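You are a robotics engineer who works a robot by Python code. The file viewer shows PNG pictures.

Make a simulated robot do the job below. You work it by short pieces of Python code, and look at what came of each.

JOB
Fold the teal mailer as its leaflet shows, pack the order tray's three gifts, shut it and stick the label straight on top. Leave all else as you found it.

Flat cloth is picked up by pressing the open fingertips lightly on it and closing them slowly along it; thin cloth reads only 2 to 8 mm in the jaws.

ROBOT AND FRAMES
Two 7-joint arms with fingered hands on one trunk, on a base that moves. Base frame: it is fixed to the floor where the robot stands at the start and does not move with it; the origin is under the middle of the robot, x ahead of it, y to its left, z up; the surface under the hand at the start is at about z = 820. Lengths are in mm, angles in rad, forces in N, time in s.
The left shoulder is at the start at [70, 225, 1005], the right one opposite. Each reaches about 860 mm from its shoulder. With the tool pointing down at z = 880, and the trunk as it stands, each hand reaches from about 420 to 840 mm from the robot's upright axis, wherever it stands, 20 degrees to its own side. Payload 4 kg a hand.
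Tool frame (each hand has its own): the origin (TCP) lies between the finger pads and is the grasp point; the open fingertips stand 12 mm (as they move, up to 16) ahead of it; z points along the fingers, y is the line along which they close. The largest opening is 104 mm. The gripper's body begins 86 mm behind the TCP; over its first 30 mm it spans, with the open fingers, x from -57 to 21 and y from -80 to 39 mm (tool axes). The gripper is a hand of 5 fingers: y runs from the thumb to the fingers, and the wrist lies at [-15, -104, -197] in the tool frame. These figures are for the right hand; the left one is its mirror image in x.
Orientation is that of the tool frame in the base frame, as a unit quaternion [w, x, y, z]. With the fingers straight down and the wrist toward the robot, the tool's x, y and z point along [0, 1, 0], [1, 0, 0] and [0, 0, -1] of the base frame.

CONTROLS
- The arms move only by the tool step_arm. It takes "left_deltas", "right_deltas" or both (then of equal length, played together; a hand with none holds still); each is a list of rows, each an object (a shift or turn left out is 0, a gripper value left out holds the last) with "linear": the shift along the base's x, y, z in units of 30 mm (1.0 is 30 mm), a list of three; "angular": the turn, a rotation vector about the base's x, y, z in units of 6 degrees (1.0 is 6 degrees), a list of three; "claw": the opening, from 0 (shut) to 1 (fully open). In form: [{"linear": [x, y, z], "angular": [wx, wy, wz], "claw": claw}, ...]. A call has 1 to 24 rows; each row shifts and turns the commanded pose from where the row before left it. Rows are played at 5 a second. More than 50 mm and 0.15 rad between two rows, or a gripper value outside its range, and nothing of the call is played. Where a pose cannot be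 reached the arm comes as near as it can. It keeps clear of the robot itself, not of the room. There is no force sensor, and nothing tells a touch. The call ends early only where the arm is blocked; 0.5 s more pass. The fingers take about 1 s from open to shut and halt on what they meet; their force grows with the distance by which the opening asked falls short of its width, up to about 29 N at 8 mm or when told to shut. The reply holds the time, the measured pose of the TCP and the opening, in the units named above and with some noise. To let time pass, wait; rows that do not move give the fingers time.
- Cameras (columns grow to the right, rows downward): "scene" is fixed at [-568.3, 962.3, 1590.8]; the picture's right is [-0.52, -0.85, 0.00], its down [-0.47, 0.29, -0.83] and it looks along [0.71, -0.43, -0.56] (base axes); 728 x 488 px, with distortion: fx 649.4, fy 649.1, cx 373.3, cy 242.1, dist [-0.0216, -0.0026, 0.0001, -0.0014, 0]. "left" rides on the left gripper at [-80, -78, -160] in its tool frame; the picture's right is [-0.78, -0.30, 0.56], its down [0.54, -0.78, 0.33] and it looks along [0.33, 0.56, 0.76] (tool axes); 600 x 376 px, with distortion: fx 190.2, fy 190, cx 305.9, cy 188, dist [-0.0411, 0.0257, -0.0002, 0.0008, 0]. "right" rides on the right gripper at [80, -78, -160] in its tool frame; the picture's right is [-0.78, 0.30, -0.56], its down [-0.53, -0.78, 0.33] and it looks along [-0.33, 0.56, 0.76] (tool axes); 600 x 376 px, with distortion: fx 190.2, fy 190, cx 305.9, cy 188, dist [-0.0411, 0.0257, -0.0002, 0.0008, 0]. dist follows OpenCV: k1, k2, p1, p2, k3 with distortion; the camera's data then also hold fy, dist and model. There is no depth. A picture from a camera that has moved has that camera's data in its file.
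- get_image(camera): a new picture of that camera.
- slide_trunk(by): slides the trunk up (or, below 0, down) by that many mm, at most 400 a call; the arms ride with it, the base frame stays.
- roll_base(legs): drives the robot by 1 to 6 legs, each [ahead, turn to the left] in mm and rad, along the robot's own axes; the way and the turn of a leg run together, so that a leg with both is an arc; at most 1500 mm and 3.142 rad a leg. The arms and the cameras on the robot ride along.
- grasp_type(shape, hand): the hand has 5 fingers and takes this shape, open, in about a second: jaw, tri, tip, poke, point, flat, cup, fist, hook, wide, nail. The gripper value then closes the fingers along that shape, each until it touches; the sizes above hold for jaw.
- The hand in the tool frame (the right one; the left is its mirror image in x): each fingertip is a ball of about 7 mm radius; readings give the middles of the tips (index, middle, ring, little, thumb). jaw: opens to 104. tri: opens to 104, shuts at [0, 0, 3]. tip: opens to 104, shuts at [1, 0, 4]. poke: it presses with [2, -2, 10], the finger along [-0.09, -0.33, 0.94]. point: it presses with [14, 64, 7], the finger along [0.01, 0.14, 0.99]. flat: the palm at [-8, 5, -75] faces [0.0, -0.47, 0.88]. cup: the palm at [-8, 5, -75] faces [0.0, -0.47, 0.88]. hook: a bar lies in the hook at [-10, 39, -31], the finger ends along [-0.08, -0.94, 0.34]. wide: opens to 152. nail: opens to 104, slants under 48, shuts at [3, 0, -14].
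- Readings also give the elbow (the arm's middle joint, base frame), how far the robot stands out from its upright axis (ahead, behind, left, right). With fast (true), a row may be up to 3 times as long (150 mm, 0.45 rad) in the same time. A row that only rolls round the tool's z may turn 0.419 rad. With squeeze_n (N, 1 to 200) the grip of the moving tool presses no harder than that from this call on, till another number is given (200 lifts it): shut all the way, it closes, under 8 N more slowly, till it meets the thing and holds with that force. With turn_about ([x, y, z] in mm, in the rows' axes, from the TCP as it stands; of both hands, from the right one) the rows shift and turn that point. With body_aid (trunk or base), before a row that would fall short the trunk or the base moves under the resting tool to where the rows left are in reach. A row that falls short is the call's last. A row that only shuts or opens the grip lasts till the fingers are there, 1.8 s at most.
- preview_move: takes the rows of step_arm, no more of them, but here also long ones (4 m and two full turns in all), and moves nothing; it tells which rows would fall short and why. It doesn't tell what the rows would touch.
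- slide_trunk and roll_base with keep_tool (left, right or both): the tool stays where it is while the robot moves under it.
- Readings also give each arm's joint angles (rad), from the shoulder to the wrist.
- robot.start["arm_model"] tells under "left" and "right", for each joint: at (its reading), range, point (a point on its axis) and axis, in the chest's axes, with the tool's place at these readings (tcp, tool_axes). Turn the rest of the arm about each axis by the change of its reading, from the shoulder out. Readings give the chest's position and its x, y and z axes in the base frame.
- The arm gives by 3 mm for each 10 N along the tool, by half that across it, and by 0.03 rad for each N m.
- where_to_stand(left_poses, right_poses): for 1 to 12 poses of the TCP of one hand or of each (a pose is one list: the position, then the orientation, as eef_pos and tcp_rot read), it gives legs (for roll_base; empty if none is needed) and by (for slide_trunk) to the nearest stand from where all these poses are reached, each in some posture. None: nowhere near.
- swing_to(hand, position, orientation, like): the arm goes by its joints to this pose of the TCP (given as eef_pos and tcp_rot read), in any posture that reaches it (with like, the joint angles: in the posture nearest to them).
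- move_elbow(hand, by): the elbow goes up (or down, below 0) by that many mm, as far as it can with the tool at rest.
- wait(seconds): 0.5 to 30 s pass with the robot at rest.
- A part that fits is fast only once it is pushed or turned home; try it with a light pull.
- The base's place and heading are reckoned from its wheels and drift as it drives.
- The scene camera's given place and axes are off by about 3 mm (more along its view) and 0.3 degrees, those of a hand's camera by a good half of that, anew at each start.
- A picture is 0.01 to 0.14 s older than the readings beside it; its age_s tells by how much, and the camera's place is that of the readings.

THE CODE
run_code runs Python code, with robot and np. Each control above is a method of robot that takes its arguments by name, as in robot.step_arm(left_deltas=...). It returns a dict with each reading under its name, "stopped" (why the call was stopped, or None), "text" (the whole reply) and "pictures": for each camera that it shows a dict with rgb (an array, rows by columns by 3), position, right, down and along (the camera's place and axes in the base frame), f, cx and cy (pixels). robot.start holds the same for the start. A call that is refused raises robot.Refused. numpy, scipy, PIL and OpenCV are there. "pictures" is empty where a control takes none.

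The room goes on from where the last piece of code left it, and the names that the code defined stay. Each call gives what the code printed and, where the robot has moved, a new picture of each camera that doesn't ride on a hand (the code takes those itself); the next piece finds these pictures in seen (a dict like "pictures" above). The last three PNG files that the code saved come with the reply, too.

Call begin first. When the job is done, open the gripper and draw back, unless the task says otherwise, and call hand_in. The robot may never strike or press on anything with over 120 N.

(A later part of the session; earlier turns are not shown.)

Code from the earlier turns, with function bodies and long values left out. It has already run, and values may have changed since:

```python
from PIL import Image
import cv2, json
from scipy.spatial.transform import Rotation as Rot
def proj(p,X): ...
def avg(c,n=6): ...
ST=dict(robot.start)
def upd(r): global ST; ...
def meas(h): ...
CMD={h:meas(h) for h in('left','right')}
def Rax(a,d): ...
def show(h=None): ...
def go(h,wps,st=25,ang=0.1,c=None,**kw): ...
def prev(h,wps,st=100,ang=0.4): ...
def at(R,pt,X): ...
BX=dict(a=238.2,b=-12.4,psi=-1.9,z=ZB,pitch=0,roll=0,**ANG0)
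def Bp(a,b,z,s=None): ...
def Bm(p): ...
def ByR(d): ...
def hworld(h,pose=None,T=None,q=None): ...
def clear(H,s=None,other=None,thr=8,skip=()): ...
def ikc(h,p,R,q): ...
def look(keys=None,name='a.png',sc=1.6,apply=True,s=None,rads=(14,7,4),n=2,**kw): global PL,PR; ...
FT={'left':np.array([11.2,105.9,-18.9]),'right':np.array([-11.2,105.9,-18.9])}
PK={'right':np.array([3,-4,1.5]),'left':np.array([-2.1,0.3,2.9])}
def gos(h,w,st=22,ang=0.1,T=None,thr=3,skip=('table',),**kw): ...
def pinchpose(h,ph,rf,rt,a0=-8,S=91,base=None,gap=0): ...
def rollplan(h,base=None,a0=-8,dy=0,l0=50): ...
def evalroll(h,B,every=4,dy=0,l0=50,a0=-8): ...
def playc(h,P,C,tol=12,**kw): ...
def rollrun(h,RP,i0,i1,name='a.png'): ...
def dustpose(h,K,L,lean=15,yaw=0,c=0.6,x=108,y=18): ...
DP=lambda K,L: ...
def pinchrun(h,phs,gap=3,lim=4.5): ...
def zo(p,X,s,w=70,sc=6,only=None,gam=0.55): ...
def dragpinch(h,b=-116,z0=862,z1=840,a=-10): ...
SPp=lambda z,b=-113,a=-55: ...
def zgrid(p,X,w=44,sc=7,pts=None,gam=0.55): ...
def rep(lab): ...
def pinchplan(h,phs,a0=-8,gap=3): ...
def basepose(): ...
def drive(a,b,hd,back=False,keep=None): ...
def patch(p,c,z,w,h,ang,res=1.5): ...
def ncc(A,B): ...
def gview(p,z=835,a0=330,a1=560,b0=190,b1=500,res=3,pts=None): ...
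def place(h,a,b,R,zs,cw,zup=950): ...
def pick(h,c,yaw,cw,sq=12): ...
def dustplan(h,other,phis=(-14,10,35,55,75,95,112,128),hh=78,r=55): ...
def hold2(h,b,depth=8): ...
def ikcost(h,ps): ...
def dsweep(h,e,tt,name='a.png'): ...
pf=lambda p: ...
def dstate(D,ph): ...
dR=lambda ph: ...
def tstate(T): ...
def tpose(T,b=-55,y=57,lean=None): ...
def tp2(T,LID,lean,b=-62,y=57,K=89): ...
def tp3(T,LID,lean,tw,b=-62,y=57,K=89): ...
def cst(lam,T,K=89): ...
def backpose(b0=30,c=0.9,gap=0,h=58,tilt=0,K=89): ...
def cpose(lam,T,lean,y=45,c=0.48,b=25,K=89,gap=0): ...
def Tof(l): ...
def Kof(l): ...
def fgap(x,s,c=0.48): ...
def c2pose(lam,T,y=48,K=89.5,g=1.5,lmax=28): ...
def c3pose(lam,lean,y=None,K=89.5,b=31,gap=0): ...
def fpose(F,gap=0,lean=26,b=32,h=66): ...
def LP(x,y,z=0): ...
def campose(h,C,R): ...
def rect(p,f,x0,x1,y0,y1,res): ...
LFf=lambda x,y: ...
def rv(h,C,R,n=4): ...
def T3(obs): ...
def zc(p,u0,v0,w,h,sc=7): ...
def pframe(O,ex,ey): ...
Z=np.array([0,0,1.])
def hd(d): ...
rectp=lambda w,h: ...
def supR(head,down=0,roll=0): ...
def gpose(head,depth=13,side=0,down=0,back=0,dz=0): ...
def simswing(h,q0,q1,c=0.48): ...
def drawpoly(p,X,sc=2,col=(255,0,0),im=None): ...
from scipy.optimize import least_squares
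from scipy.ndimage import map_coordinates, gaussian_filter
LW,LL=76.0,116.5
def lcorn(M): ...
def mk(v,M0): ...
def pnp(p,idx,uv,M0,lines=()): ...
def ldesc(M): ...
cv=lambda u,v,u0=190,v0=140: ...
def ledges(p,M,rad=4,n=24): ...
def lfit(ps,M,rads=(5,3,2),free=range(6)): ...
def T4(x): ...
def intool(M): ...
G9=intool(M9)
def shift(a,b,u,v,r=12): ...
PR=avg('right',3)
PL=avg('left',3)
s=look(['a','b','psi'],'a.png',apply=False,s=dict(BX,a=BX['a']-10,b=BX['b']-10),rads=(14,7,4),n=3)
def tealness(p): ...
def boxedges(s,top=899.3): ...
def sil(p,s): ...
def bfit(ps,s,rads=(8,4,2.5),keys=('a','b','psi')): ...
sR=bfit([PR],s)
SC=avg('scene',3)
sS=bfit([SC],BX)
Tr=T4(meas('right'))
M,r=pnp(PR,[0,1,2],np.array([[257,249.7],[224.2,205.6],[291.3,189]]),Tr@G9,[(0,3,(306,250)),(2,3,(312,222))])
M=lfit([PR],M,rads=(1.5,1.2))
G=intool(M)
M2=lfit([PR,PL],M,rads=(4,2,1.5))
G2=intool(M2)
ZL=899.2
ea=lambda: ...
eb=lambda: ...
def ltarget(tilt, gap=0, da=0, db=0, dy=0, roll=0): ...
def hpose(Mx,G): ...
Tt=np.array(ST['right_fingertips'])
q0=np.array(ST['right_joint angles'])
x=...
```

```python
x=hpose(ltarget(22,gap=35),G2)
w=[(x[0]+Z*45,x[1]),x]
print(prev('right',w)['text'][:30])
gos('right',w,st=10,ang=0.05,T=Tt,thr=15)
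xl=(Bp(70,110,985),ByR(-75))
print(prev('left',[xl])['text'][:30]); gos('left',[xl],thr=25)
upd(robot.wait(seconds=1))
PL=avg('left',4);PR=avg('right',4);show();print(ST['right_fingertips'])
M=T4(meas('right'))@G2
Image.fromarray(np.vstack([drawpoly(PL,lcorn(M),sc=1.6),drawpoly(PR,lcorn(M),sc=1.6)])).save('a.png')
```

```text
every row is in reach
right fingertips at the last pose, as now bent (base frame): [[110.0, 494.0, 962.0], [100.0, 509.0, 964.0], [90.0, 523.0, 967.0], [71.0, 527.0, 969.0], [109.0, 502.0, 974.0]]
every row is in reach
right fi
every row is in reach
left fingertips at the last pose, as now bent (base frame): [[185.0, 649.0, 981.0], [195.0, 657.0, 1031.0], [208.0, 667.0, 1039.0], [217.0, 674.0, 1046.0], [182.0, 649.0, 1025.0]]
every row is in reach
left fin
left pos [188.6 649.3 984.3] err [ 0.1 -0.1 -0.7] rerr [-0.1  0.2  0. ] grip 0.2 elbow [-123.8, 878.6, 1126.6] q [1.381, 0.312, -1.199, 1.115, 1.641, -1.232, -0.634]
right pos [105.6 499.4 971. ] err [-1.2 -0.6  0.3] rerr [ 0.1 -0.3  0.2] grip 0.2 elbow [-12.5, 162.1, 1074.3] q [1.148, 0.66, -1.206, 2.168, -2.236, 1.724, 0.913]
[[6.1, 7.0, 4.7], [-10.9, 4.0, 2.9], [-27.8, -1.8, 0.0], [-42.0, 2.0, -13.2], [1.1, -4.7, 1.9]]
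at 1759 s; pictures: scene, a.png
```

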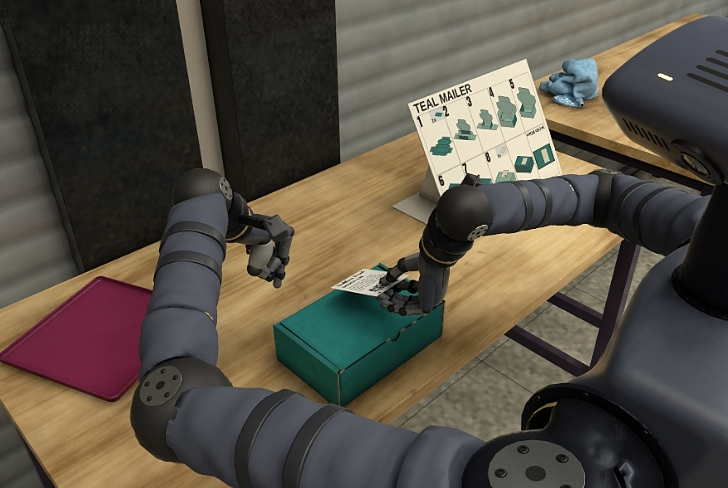

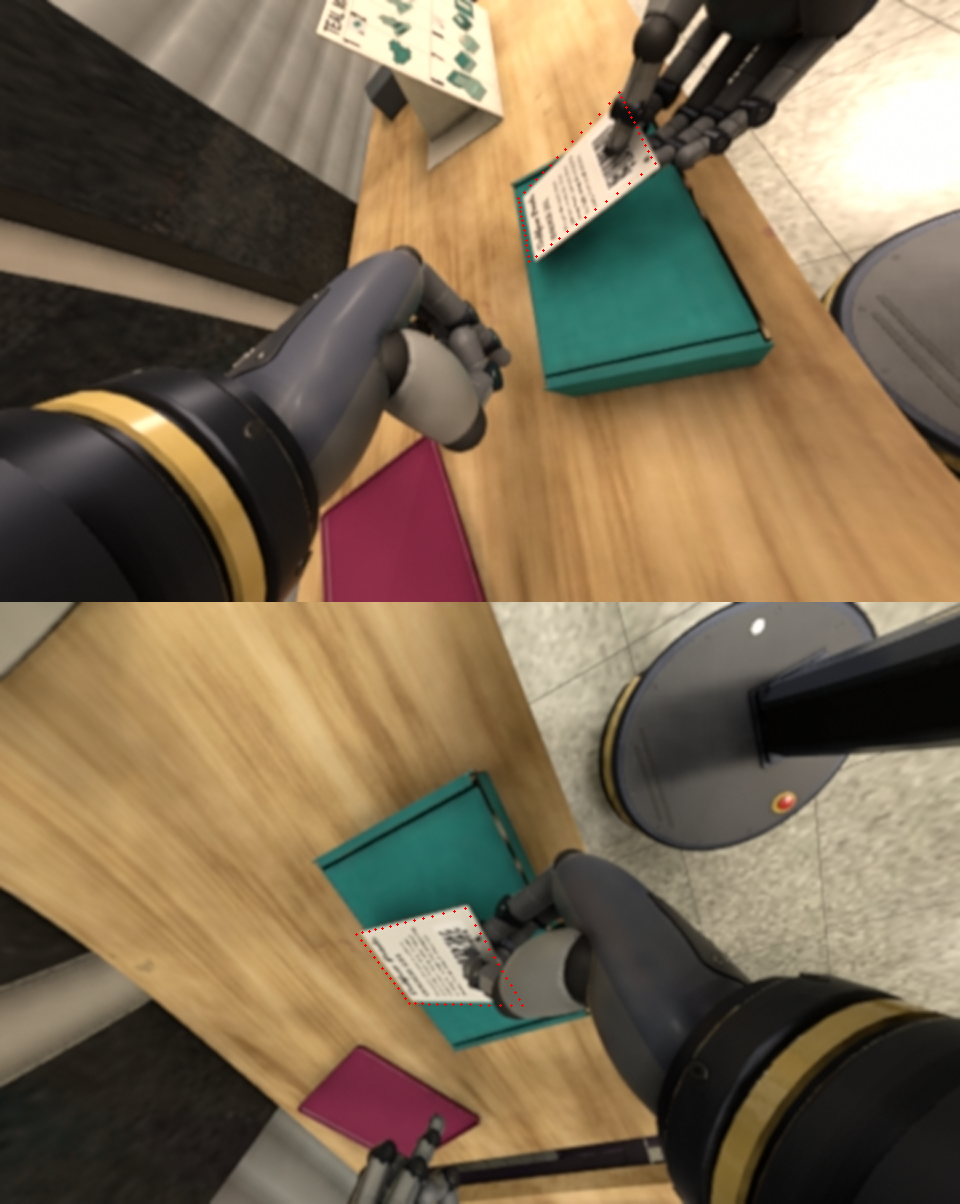

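```python
def Tbox(s): return pframe(Bp(0,0,0,s),Bp(1,0,0,s)-Bp(0,0,0,s),Bp(0,1,0,s)-Bp(0,0,0,s))
def reg(p,s0,rads=(6,3,2)):
    sp=bfit([p],s0,rads=rads);D=Tbox(BX)@np.linalg.inv(Tbox(sp));q=dict(p)
    q['position']=D[:3,:3]@np.array(p['position'])+D[:3,3]
    for k in ('right','down','along'): q[k]=D[:3,:3]@np.array(p[k])
    return q,sp
def ledges(p,M,rad=4,n=24):
    im=np.clip(p['rgb'],0,255).astype(float);g=gaussian_filter(im[...,2]*0.5+im[...,0]*0.5,0.3);C=lcorn(M);cen=proj(p,M[:3,3][None])[0];out=[]
    for i in range(4):
        for t in np.linspace(0.06,0.94,n):
            X=C[i]*(1-t)+C[(i+1)%4]*t;u,u2=proj(p,np.array([X,X+(C[(i+1)%4]-C[i])*0.01]));d=(u2-u)/np.linalg.norm(u2-u);nn=np.array([d[1],-d[0]])
            if nn@(u-cen)<0: nn=-nn
            s=np.arange(-rad-1,rad+1.01,0.25);pts=u+s[:,None]*nn
            if pts.min()<1 or pts[:,0].max()>g.shape[1]-2 or pts[:,1].max()>g.shape[0]-2: continue
            v=map_coordinates(g,[pts[:,1],pts[:,0]],order=1);gr=-(v[8:]-v[:-8])
            pk=[k for k in range(1,len(gr)-1) if gr[k]>=gr[k-1] and gr[k]>gr[k+1] and gr[k]>30 and v[max(k-2,0):k+2].max()>140]
            if pk:
                k=pk[-1];o=0.5*(gr[k-1]-gr[k+1])/(gr[k-1]-2*gr[k]+gr[k+1]);out.append((i,t,u+(s[k+4]+o*0.25)*nn,nn))
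    return out
def bdesc(M):
    C=np.array([Bm(c) for c in lcorn(M)]);ex=(C[0]+C[1]-C[2]-C[3])/2;ey=(C[0]+C[3]-C[1]-C[2])/2
    print('far mid',np.round((C[0]+C[1])/2,1),'near mid',np.round((C[2]+C[3])/2,1),'yaw long',round(np.degrees(np.arctan2(ex[1],ex[0])),1),'yaw far edge',round(np.degrees(np.arctan2(-ey[0],ey[1])),1),'tilt',round(np.degrees(np.arcsin(-ex[2]/LL)),1),'roll',round(np.degrees(np.arcsin(ey[2]/LW)),1))
SC=avg('scene',4)
pL,sL=reg(PL,BX);pR,sR=reg(PR,sR);pS,sS=reg(SC,sS)
bdesc(M)
Ma=lfit([pL,pR],M,rads=(5,3,1.5));bdesc(Ma)
Mb=lfit([pL,pR,pS],Ma,rads=(3,2,1.5));bdesc(Mb)
Mc=lfit([PL,PR],M,rads=(5,3,1.5));bdesc(Mc);intool(Mc);intool(Mb)
def crop(p,M,sc=6,w=75,h=55):
    u=proj(p,M[:3,3][None])[0].astype(int);u=np.clip(u,[w,h],[p['rgb'].shape[1]-w,p['rgb'].shape[0]-h]);return drawpoly(p,lcorn(M),sc=sc)[(u[1]-h)*sc:(u[1]+h)*sc,(u[0]-w)*sc:(u[0]+w)*sc]
Image.fromarray(np.hstack([crop(p,Mb,sc=4,w=55,h=60) for p in (pL,pR,pS)])).save('a.png')
```

```text
bfit {'a': 121.93, 'b': 33.05, 'psi': -1.09} [108] med 0.26 mean 0.16
bfit {'a': 126.49, 'b': 34.95, 'psi': -2.14} [84] med 0.61 mean 0.45
bfit {'a': 133.25, 'b': 54.28, 'psi': 0.58} [100] med 0.25 mean 0.08
far mid [ 56.6 -20.4 935. ] near mid [-51.6 -20.8 978. ] yaw long 0.2 yaw far edge 0.2 tilt 21.7 roll 0.1
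lfit n [[24, 21, 7, 24], [24, 16, 4, 19]] med 0.24
far mid [ 54.6 -19.7 930. ] near mid [-53.2 -18.7 973.9] yaw long -0.5 yaw far edge -0.0 tilt 22.1 roll -1.1
lfit n [[24, 21, 7, 24], [24, 13, 5, 19], [24, 15, 13, 24]] med 0.27
far mid [ 54.5 -19.9 930.5] near mid [-53.5 -18.6 974. ] yaw long -0.7 yaw far edge -0.3 tilt 22.0 roll -1.0
lfit n [[17, 21, 7, 24], [24, 24, 0, 18]] med 0.3
far mid [ 54.8 -20.4 932.8] near mid [-54.3 -20.3 973.8] yaw long -0.1 yaw far edge 0.0 tilt 20.6 roll -0.2
tips in label frame [[-39.6, -6.0, -3.9], [-46.5, 9.8, -5.6], [-54.3, 26.1, -4.4], [-71.5, 34.0, -10.0], [-43.1, 1.4, 6.2]]
tips in label frame [[-40.0, -7.5, -4.0], [-47.1, 8.3, -5.7], [-55.0, 24.5, -4.5], [-72.2, 32.3, -10.4], [-43.9, -0.2, 6.1]]
at 1759 s; pictures: a.png
```

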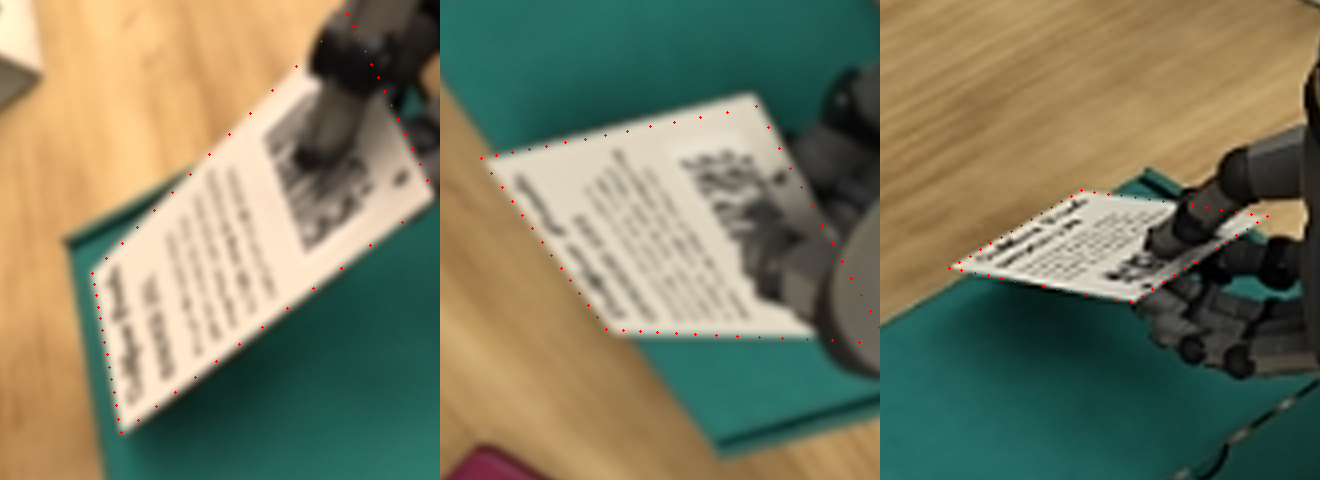

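```python
Mls=lfit([pL,pS],Mb,rads=(2,1.5));bdesc(Mls)
G3=np.linalg.inv(T4(CMD['right']))@Mls
x=hpose(ltarget(21,gap=8),G3)
print(np.round(x[0]-CMD['right'][0],1),list(clear(hworld('right',x,Tt),None,None,thr=25).items())[:4])
go('right',[x],st=5,ang=0.02,tol=8)
Rl=ByR(-80)
def lpoke(a,b,z): return at(Rl,PK['left'],Bp(a,b,z))
xl=lpoke(52,15,945)
print(prev('left',[xl,lpoke(48,-20,908)])['text'][:30])
print(list(clear(hworld('left',lpoke(48,-20,908)),None,hworld('right'),thr=50).items())[:12])
gos('left',[xl],st=12,thr=20)
upd(robot.wait(seconds=1))
def meas3(M,name='a.png'):
    global PL,PR,SC,pL,pS,sL,sS
    PL=avg('left',4);PR=avg('right',3);SC=avg('scene',4)
    pL,sL=reg(PL,sL,rads=(4,2));pS,sS=reg(SC,sS,rads=(3,2))
    M=lfit([pL,pS],M,rads=(5,3,1.5));bdesc(M)
    Image.fromarray(np.vstack([drawpoly(pL,lcorn(M),sc=2),np.hstack([crop(PR,M,sc=4,w=75,h=55),crop(pS,M,sc=4,w=75,h=55)])])).save(name);return M
Mn=meas3(ltarget(21,gap=8));show()
```

```text
lfit n [[24, 21, 7, 24], [24, 15, 13, 24]] med 0.19
far mid [ 54.7 -19.9 930.7] near mid [-53.4 -18.6 974. ] yaw long -0.7 yaw far edge -0.3 tilt 21.8 roll -1.2
[  2.8  -1.2 -24.9] [('Mm-F', 21), ('Mp-F', 21), ('Mm-LID', 22), ('Mp-LID', 22)]
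every row is in reach
left fingertips at the last pose, as now bent (base frame): [[194.0, 517.0, 907.0], [203.0, 524.0, 957.0], [217.0, 533.0, 965.0], [228.0, 540.0, 972.0], [190.0, 518.0, 951.0]]
every row is in reach
left fin
[('It-LID', 0), ('Im-LID', 8), ('It-K', 21), ('Im-K', 22), ('Tm-LID', 24), ('Tt-LID', 25), ('Mm-LID', 27), ('Ip-LID', 27), ('Mp-LID', 27), ('Mm-K', 29), ('Mp-K', 29), ('Rp-K', 32)]
bfit {'a': 120.06, 'b': 33.81, 'psi': -1.17} [62] med 0.32 mean 0.35
bfit {'a': 132.72, 'b': 54.85, 'psi': 0.56} [56] med 0.26 mean 0.16
lfit n [[24, 24, 0, 24], [24, 16, 11, 24]] med 0.18
far mid [ 59.3 -19.  910. ] near mid [-49.6 -20.3 951.4] yaw long 0.7 yaw far edge 0.5 tilt 20.8 roll 0.7
left pos [193.9 552.3 946.9] err [ 0.5  0.  -1.4] rerr [ 0.1 -0.1  0.1] grip 0.2 elbow [-95.3, 811.5, 1114.1] q [1.354, 0.098, -1.257, 0.995, 1.6, -1.159, -0.646]
right pos [109.6 498.3 945.3] err [ 0.  -0.5 -0.6] rerr [ 0.3 -0.   0.1] grip 0.2 elbow [-19.5, 156.8, 1060.7] q [1.101, 0.684, -1.223, 2.159, -2.295, 1.651, 0.904]
at 1764 s; pictures: scene, a.png
```

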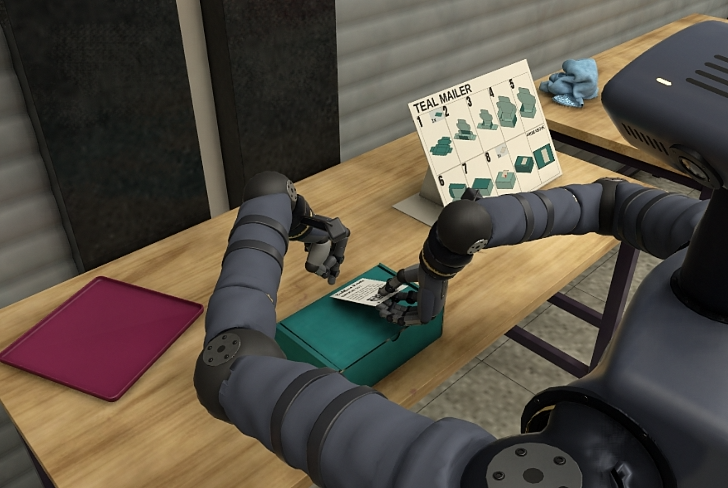

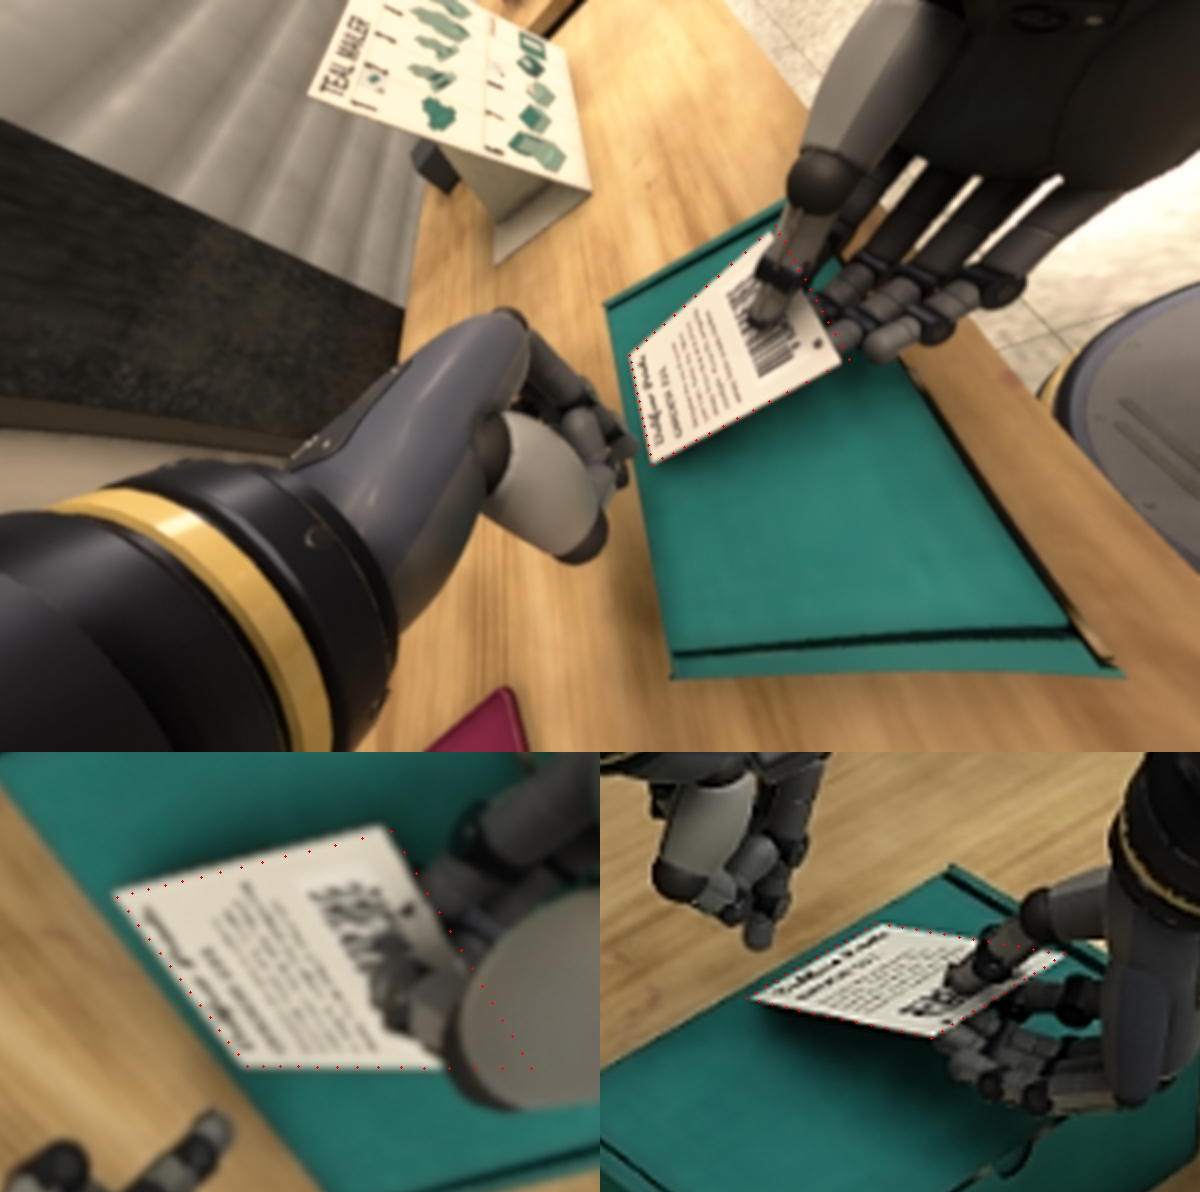

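```python
p,R=CMD['right']
Rz=Rax([0,0,1],-0.3);far=(lcorn(Mn)[0]+lcorn(Mn)[1])/2
x=(far+Rz@(p-far)+ea()*-1.3+eb()*-1.0+Z*-9.5,Rz@R)
go('right',[x],st=2,tol=8)
LO=(ea()*-2+eb()*-1.5)
def lpoke(a,b,z): return at(Rl,PK['left'],Bp(a,b,z)+LO)
go('left',[lpoke(51,-20,935),lpoke(51,-20,918)],st=8,tol=6)
upd(robot.wait(seconds=0.7))
Mn=meas3(ltarget(21,gap=1));show();print(ST['right_fingertips'])
```

```text
Traceback (most recent call last):
  File "code269", line 3, in <module>
    x=(far+Rz@(p-far)+ea()*-1.3+eb()*-1.0+Z*-9.5,Rz@R)
                      ~~^^
  File "code265", line 8, in <lambda>
    ea=lambda:Bp(1,0,0)-Bp(0,0,0);eb=lambda:Bp(0,1,0)-Bp(0,0,0)
              ~~^^^^^^^
TypeError: 'numpy.ndarray' object is not callable
at 1764 s; pictures: none, as the robot has not moved
```

```python
import dis
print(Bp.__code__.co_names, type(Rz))
users=[k for k,v in list(globals().items()) if hasattr(v,'__code__') and 'Rz' in v.__code__.co_names]
print(users)
dis.dis(Bp)
```

```text
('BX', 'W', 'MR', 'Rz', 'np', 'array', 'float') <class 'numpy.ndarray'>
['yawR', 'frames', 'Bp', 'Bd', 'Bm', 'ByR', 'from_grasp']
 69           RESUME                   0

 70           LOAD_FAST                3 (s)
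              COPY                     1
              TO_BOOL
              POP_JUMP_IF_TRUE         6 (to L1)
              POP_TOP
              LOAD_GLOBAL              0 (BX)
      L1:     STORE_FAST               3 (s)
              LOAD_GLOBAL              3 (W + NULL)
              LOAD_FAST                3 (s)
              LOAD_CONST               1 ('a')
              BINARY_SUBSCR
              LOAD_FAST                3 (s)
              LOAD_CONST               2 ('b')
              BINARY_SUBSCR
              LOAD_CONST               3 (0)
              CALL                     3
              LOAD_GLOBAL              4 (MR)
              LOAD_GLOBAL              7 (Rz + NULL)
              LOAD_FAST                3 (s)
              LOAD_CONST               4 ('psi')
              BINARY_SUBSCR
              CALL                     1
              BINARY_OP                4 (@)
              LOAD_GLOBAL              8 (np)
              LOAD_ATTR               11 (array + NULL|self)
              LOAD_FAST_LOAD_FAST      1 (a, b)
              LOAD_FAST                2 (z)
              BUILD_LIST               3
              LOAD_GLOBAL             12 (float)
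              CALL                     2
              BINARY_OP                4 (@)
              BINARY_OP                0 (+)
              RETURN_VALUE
at 1764 s; pictures: none, as the robot has not moved
```

```python
def Rz(d): return Rot.from_euler('z',d,degrees=True).as_matrix()
assert np.allclose(ByR(-80),Rl) and np.allclose(lpoke(52,15,945)[0],xl[0])
p,R=CMD['right']
Q=Rz(-0.3);far=(lcorn(Mn)[0]+lcorn(Mn)[1])/2
x=(far+Q@(p-far)+ea()*-1.3+eb()*-1.0+Z*-9.5,Q@R)
go('right',[x],st=2,tol=8)
LO=(ea()*-2+eb()*-1.5)
def lpoke(a,b,z): return at(Rl,PK['left'],Bp(a,b,z)+LO)
go('left',[lpoke(51,-20,935),lpoke(51,-20,919)],st=8,tol=6)
upd(robot.wait(seconds=0.7))
Mn=meas3(ltarget(21,gap=1));show();print(ST['right_fingertips'])
```

```text
bfit {'a': 120.27, 'b': 35.58, 'psi': -0.92} [35] med 0.08 mean -0.01
bfit {'a': 132.73, 'b': 54.79, 'psi': 0.55} [43] med 0.25 mean 0.16
lfit n [[16, 24, 12, 24], [18, 15, 12, 22]] med 0.22
far mid [ 59.  -21.8 898.4] near mid [-50.  -22.  939.5] yaw long 0.1 yaw far edge -0.0 tilt 20.7 roll 0.5
left pos [196.6 516.2 921.5] err [-1.3  0.3 -0.8] rerr [ 0.1 -0.1  0.1] grip 0.2 elbow [-93.8, 781.0, 1107.6] q [1.326, 0.002, -1.286, 0.902, 1.578, -1.101, -0.654]
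right pos [107.1 498.7 936.5] err [-1.3  0.6  0.1] rerr [ 0.4 -0.1  0.4] grip 0.2 elbow [-21.8, 153.0, 1060.8] q [1.077, 0.688, -1.241, 2.161, -2.327, 1.634, 0.911]
[[6.1, 7.0, 4.7], [-10.9, 4.0, 2.9], [-27.1, -1.0, 0.8], [-42.0, 2.0, -13.2], [1.1, -4.7, 1.9]]
at 1768 s; pictures: scene, a.png
```

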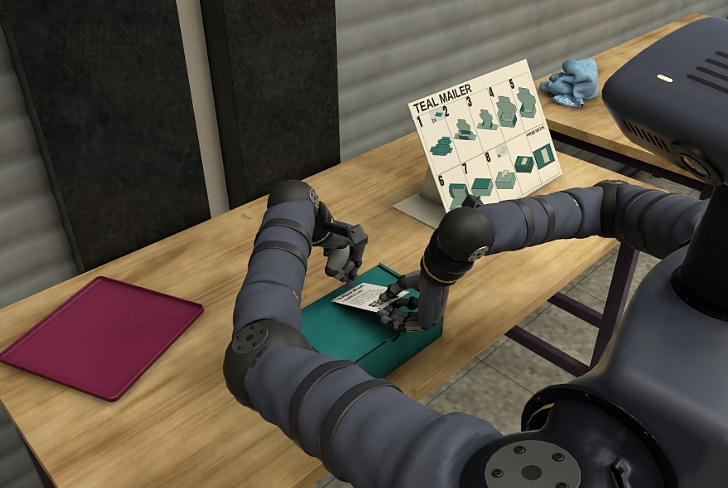

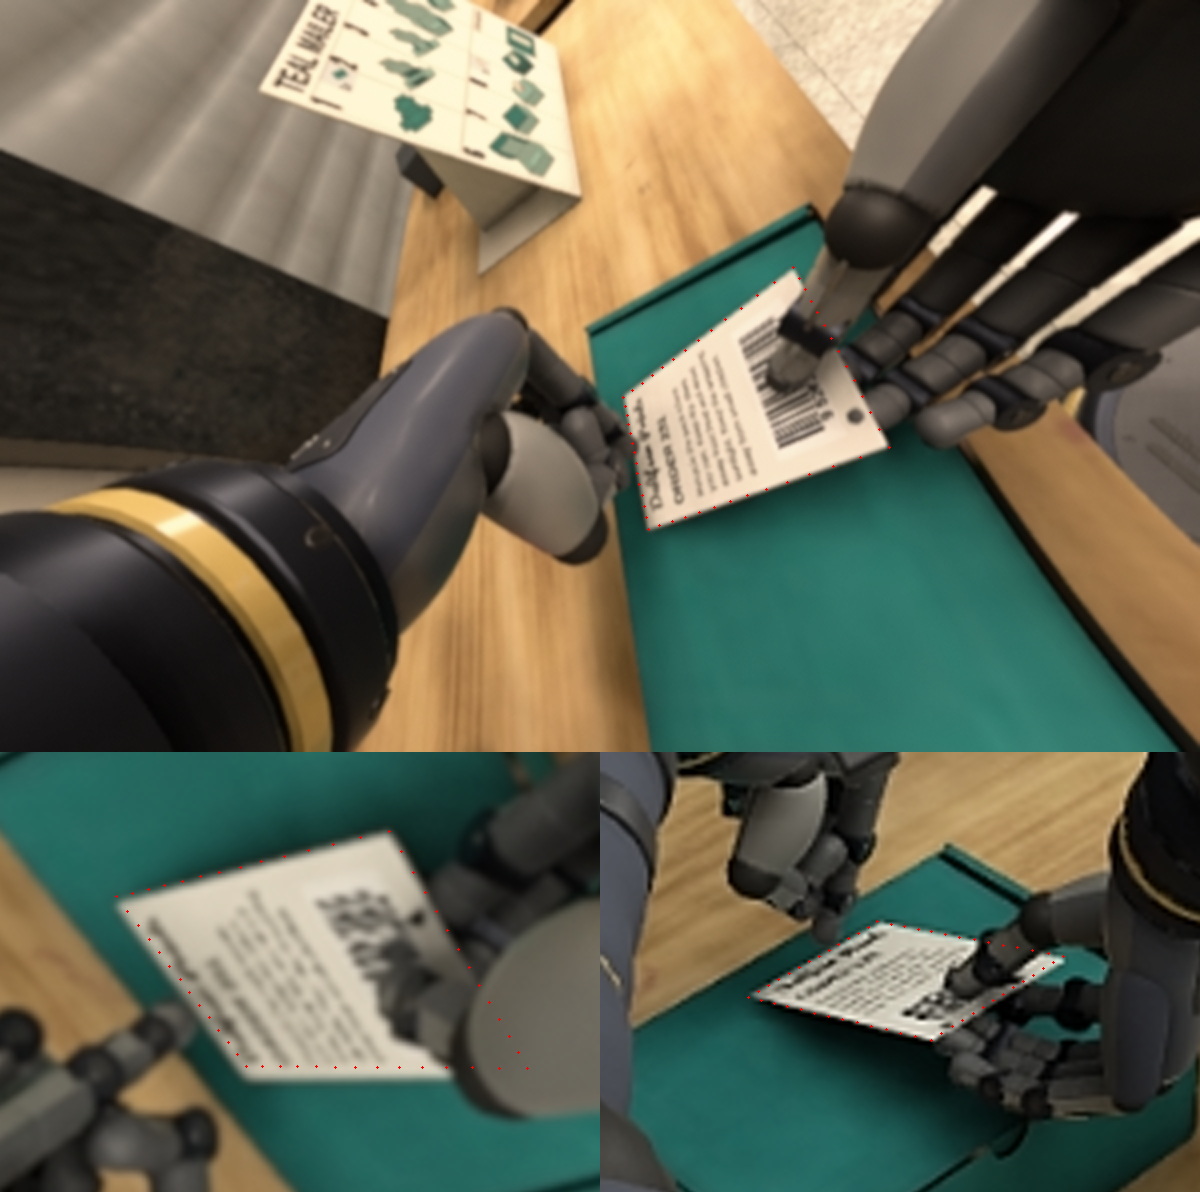

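```python
go('left',[lpoke(52,-20.5,912),lpoke(52,-20.5,908)],st=2,tol=7)
upd(robot.wait(seconds=0.6));show()
p,R=CMD['right']
playc('right',[(p+Z*1.5,R),(p+Z*3,R),(p+Z*5,R),(p+Z*5,R),(p+Z*5,R)],[0.04,0.08,0.13,0.13,0.13],tol=8)
upd(robot.wait(seconds=0.6))
Mn=meas3(Mn);show();print(ST['right_fingertips'])
```

```text
left pos [198.8 516.4 911.6] err [-0.2  0.8  0.3] rerr [ 0.  -0.2  0.2] grip 0.2 elbow [-91.4, 779.2, 1101.4] q [1.312, -0.005, -1.286, 0.888, 1.573, -1.089, -0.67]
right pos [106.8 498.7 936.6] err [-1.6  0.6  0.2] rerr [ 0.3 -0.1  0.3] grip 0.2 elbow [-20.7, 152.9, 1062.2] q [1.077, 0.686, -1.243, 2.161, -2.327, 1.634, 0.911]
bfit {'a': 119.99, 'b': 37.15, 'psi': -1.38} [32] med 0.11 mean 0.01
bfit {'a': 132.63, 'b': 54.67, 'psi': 0.67} [41] med 0.23 mean 0.14
lfit n [[12, 24, 13, 24], [7, 16, 24, 22]] med 0.32
far mid [ 58.6 -22.5 897. ] near mid [-50.  -22.4 939. ] yaw long -0.1 yaw far edge 0.5 tilt 21.2 roll -1.3
left pos [199.2 516.3 911.6] err [0.2 0.7 0.3] rerr [ 0.  -0.2  0.2] grip 0.2 elbow [-91.2, 778.1, 1103.0] q [1.312, -0.007, -1.285, 0.883, 1.573, -1.089, -0.672]
right pos [106.7 498.3 942.2] err [-1.7  0.2  0.8] rerr [ 0.4 -0.2  0.3] grip 12.9 elbow [-21.2, 150.2, 1060.8] q [1.086, 0.686, -1.232, 2.164, -2.313, 1.644, 0.911]
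[[5.8, 14.1, 4.3], [-10.8, 12.9, 3.3], [-26.9, 13.9, 0.4], [-43.3, 15.1, -11.9], [-0.3, -15.1, 3.1]]
at 1772 s; pictures: scene, a.png
```

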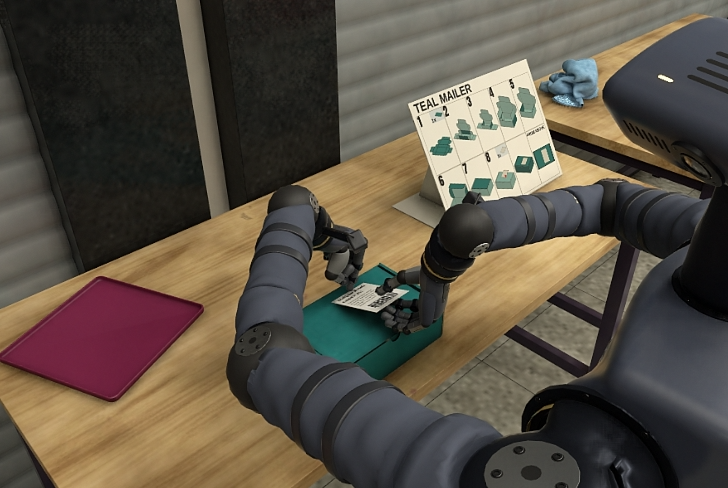

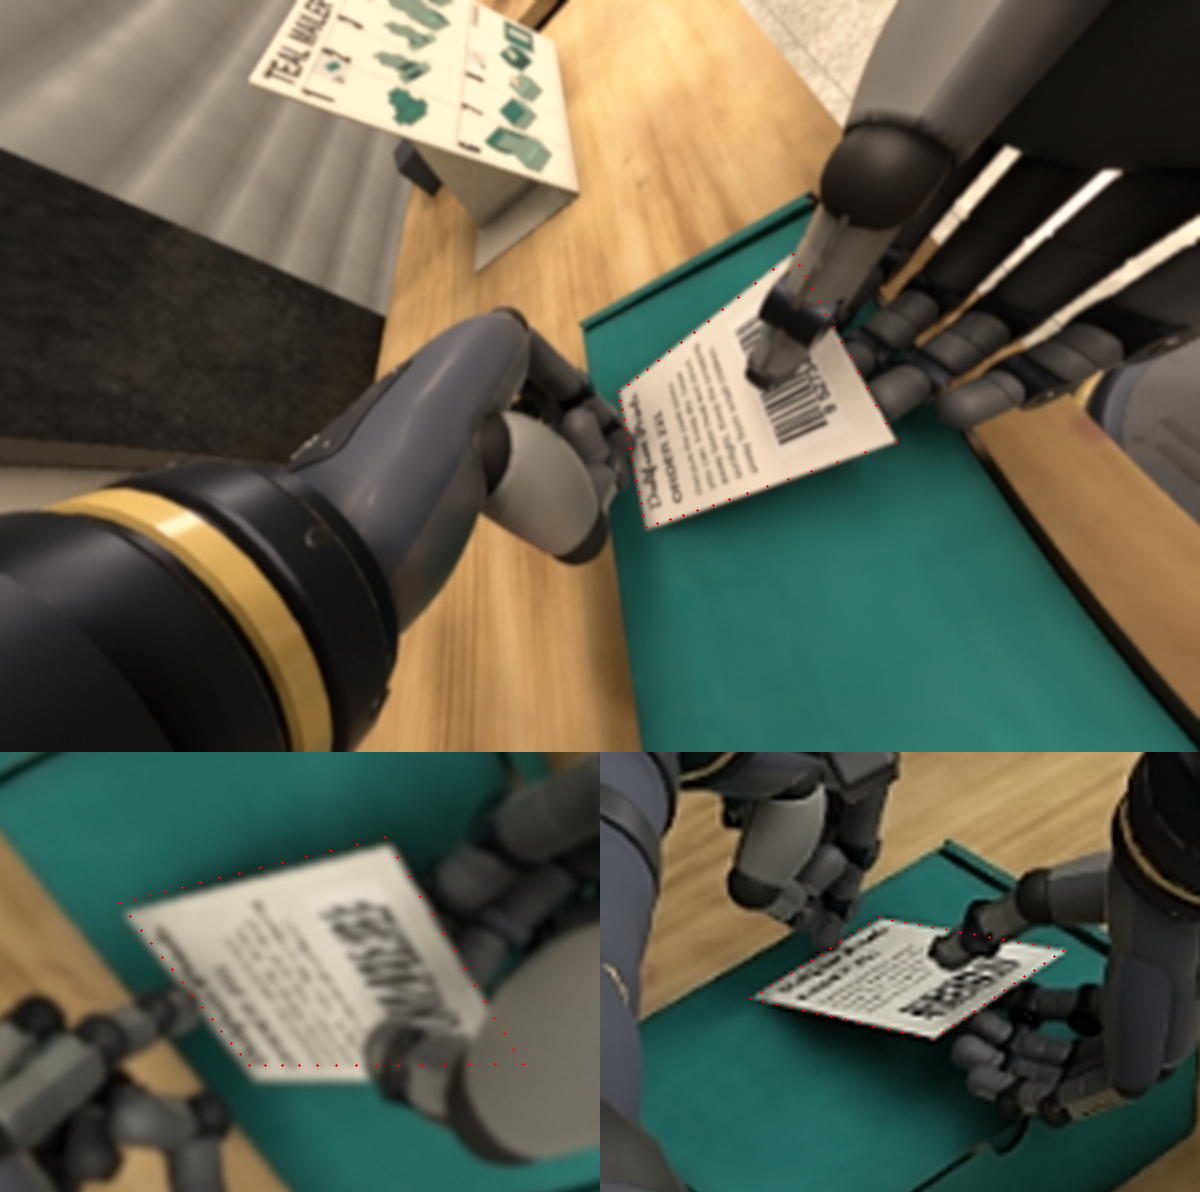

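```python
p,R=meas('left');tipw=p+R@np.array(ST['left_fingertips'][0]);print(ST['left_fingertips'][0],np.round(Bm(tipw),1),np.round(Bm(tipw,sL),1))
def mark(p,X,sc=10,w=30,h=24,r=7):
    u=proj(p,X[None])[0];ui=u.astype(int);im=np.clip(p['rgb'],0,255)[ui[1]-h:ui[1]+h,ui[0]-w:ui[0]+w].astype(np.float32);im=255*(im/255)**0.6
    im=cv2.resize(im,None,fx=sc,fy=sc,interpolation=cv2.INTER_CUBIC).clip(0,255).astype(np.uint8).copy()
    c=(u-ui+[w,h]+0.5)*sc;rr=np.linalg.norm(proj(p,(X+np.array(p['right'])*r)[None])[0]-u)*sc
    cv2.circle(im,(int(c[0]),int(c[1])),int(rr),(255,0,0),1);return im
tipB=Bp(*Bm(tipw,sL))
Image.fromarray(np.vstack([np.hstack([mark(PL,tipw),mark(PR,tipw)]),np.hstack([mark(pS,tipB),mark(pL,tipB)])])).save('a.png')
```

```text
Traceback (most recent call last):
  File "code273", line 1, in <module>
    p,R=meas('left');tipw=p+R@np.array(ST['left_fingertips'][0]);print(ST['left_fingertips'][0],np.round(Bm(tipw),1),np.round(Bm(tipw,sL),1))
                                                                                                                              ~~^^^^^^^^^
TypeError: Bm() takes 1 positional argument but 2 were given
at 1772 s; pictures: none, as the robot has not moved
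```

```python
p,R=meas('left');tipw=p+R@np.array(ST['left_fingertips'][0])
D=Tbox(BX)@np.linalg.inv(Tbox(sL));tipB=D[:3,:3]@tipw+D[:3,3]
print(ST['left_fingertips'][0],np.round(Bm(tipw),1),np.round(Bm(tipB),1))
def mark(p,X,sc=10,w=30,h=24,r=7):
    u=proj(p,X[None])[0];ui=u.astype(int);im=np.clip(p['rgb'],0,255)[ui[1]-h:ui[1]+h,ui[0]-w:ui[0]+w].astype(np.float32);im=255*(im/255)**0.6
    im=cv2.resize(im,None,fx=sc,fy=sc,interpolation=cv2.INTER_CUBIC).clip(0,255).astype(np.uint8).copy()
    c=(u-ui+[w,h]+0.5)*sc;rr=np.linalg.norm(proj(p,(X+np.array(p['right'])*r)[None])[0]-u)*sc
    cv2.circle(im,(int(c[0]),int(c[1])),int(rr),(255,0,0),1);return im
Image.fromarray(np.vstack([np.hstack([mark(PL,tipw),mark(PR,tipw)]),np.hstack([mark(pS,tipB),mark(pL,tipB)])])).save('a.png')
```

```text
[-2.4, 2.1, 3.4] [ 51.3 -25.  908.2] [ 54.5 -26.5 908.2]
at 1772 s; pictures: a.png
```

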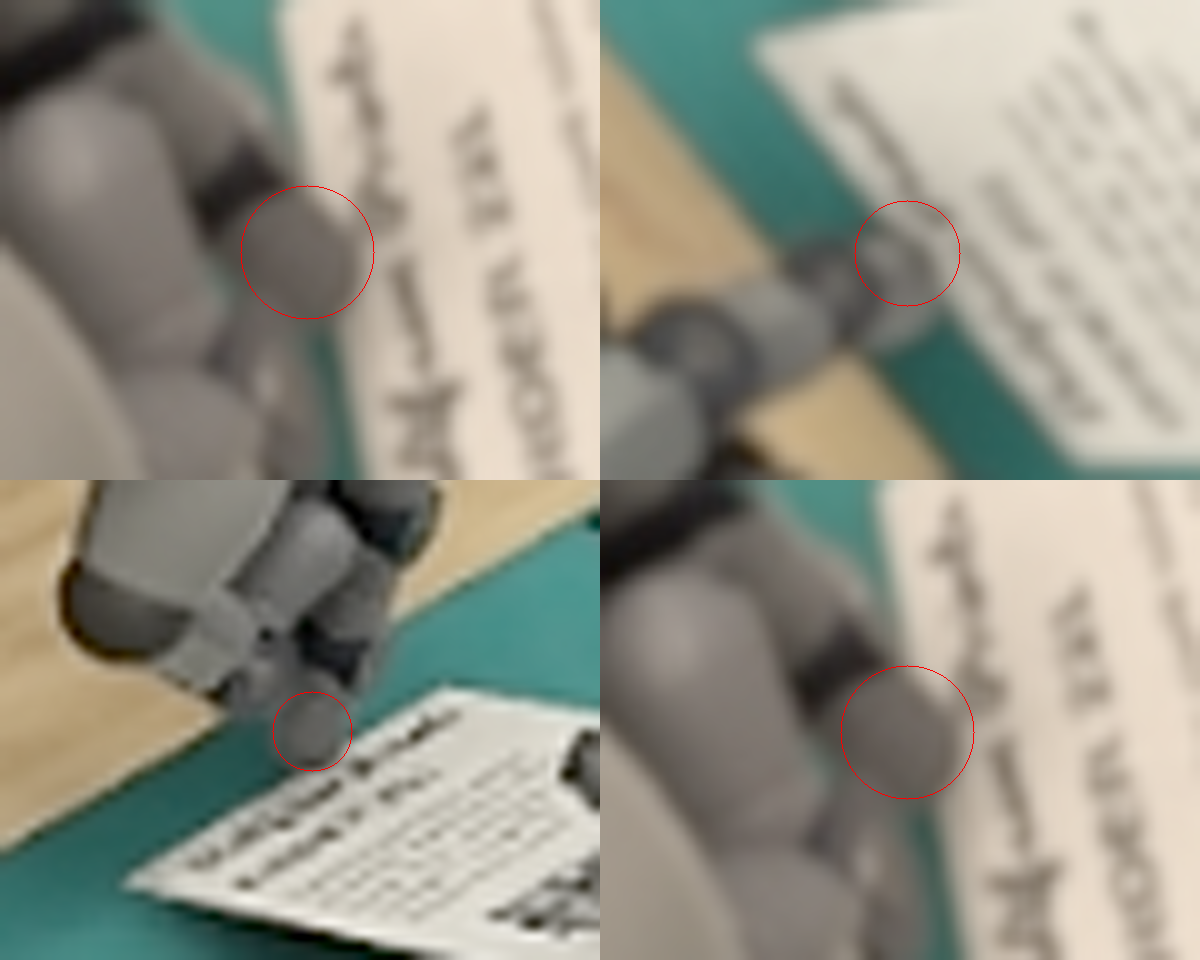

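```python
p,R=CMD['left'];d=ea()*-6.5+eb()*4
go('left',[(p+Z*6,R),(p+Z*6+d,R),(p+d+Z*-2.0,R)],st=2,tol=7)
upd(robot.wait(seconds=0.6));show();print(ST['left_fingertips'][0])
Mn=meas3(Mn)
```

```text
left pos [191.2 516.7 913.2] err [-0.6 -1.5  3.9] rerr [-0.3 -0.3  0.2] grip 0.2 elbow [-93.5, 788.3, 1100.3] q [1.304, 0.023, -1.285, 0.944, 1.559, -1.086, -0.641]
right pos [106.7 498.1 941.9] err [-1.7  0.   0.5] rerr [ 0.4 -0.2  0.3] grip 13.0 elbow [-21.2, 150.2, 1060.8] q [1.086, 0.688, -1.234, 2.162, -2.313, 1.642, 0.909]
[-1.4, -0.6, 3.3]
bfit {'a': 120.17, 'b': 35.0, 'psi': -1.31} [32] med 0.08 mean 0.01
bfit {'a': 132.73, 'b': 54.7, 'psi': 0.63} [43] med 0.24 mean 0.14
lfit n [[5, 23, 14, 23], [6, 15, 24, 22]] med 0.29
far mid [ 56.8 -21.4 897. ] near mid [-51.7 -21.7 939.2] yaw long 0.1 yaw far edge 0.6 tilt 21.3 roll -1.3
at 1775 s; pictures: scene, a.png
```

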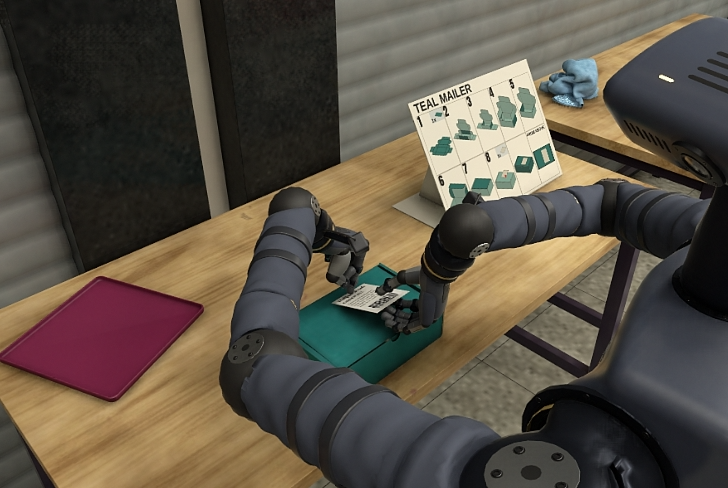

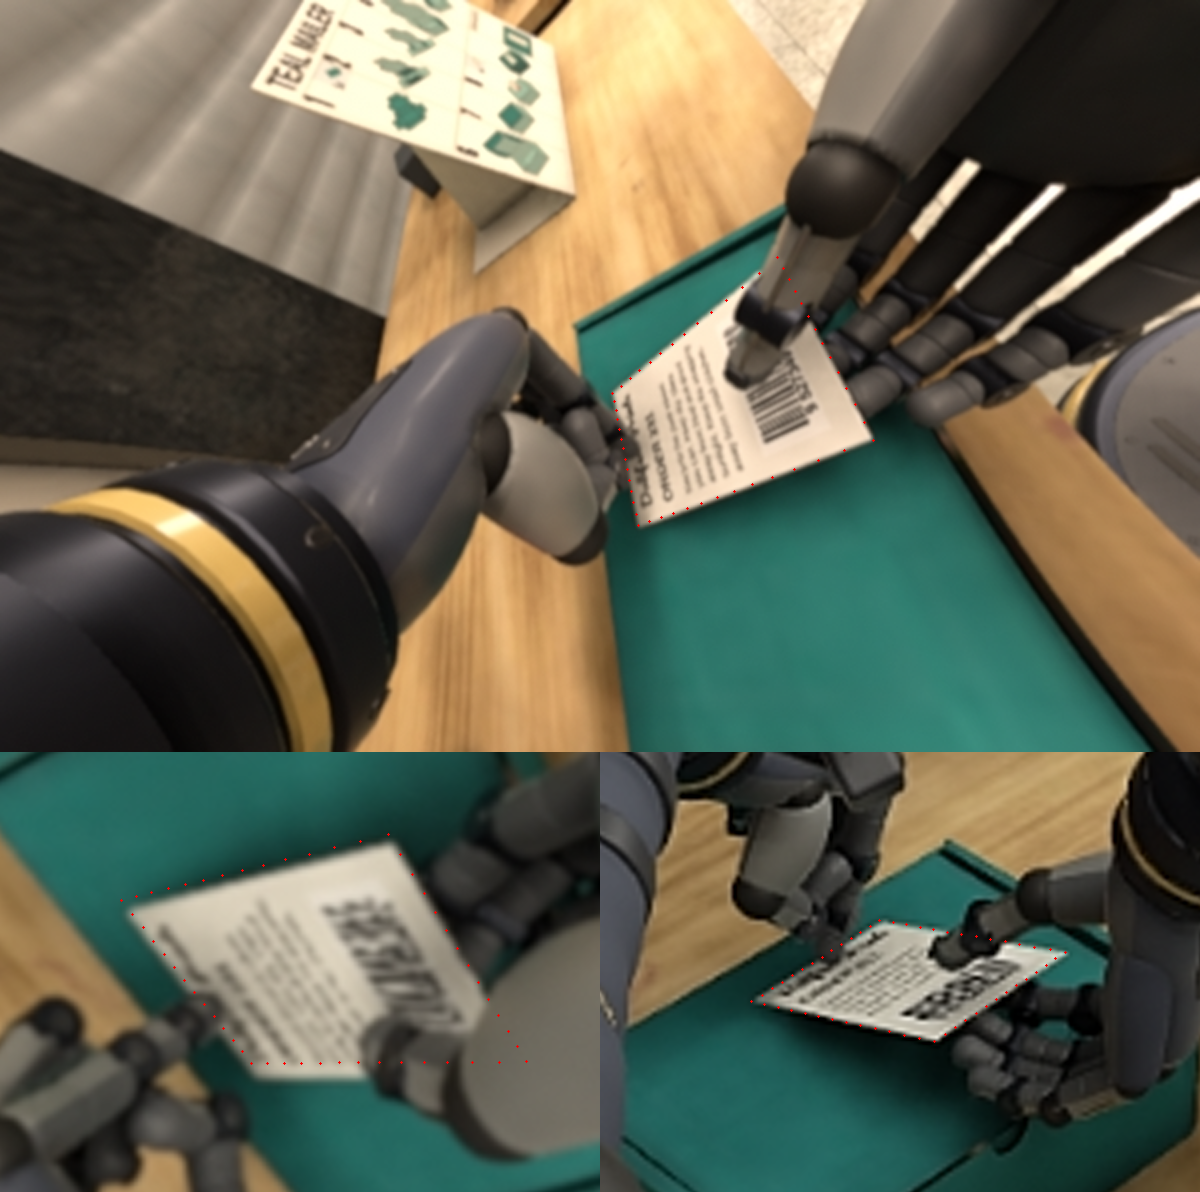

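```python
p,R=CMD['right']
w=[(p-ea()*32,R),(p-ea()*55+Z*10,R)]
print(prev('right',w)['text'][:30]); print([list(clear(hworld('right',x),None,None,thr=25).items())[:2] for x in [(p,R)]+w])
go('right',[(p-ea()*10,R)],st=2,tol=8)
pl_,Rl_=CMD['left'];go('left',[(pl_-Z*1.5,Rl_)],st=1,tol=9)
go('right',w[:1],st=2,tol=8)
upd(robot.wait(seconds=0.6));show()
go('right',w[1:],st=6,tol=8)
Mn=meas3(ltarget(0,da=-1,db=-1));show()
```

```text
every row is in reach
right fingertips at the last pose, as now bent (base frame): [[56.0, 479.0, 938.0], [46.0, 493.0, 937.0], [34.0, 503.0, 935.0], [15.0, 510.0, 937.0], [60.0, 494.0, 963.0]]
every row is in reach
right fi
[[('Mm-F', 10), ('Mp-F', 10)], [('Mm-F', 15), ('Mt-F', 15)], []]
left pos [191.7 516.9 909.5] err [-0.1 -1.3  1.7] rerr [-0.2 -0.3  0.1] grip 0.2 elbow [-92.2, 785.0, 1097.0] q [1.299, 0.023, -1.286, 0.941, 1.557, -1.084, -0.644]
right pos [ 76.3 491.9 941. ] err [-0.8  0.4 -0.4] rerr [ 0.3 -0.1  0.2] grip 12.9 elbow [-24.7, 149.1, 1057.0] q [1.063, 0.698, -1.243, 2.269, -2.332, 1.693, 0.981]
bfit {'a': 121.67, 'b': 33.84, 'psi': -0.96} [33] med 0.06 mean 0.04
bfit {'a': 132.7, 'b': 54.3, 'psi': 0.62} [41] med 0.24 mean 0.13
lfit n [[7, 24, 24, 24], [11, 24, 24, 24]] med 0.23
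far mid [ 54.8 -20.2 898.4] near mid [-61.7 -21.5 896.2] yaw long 0.6 yaw far edge 0.6 tilt -1.1 roll -1.3
left pos [191.3 518.4 909.1] err [-0.5  0.2  1.3] rerr [-0.1 -0.1  0.1] grip 0.2 elbow [-92.2, 785.0, 1097.0] q [1.297, 0.023, -1.286, 0.942, 1.557, -1.086, -0.644]
right pos [ 52.8 487.3 951.4] err [-1.8  0.5  0. ] rerr [ 0.3 -0.1  0.2] grip 12.9 elbow [-29.1, 148.9, 1058.0] q [1.065, 0.7, -1.234, 2.349, -2.316, 1.752, 1.037]
at 1782 s; pictures: scene, a.png
```

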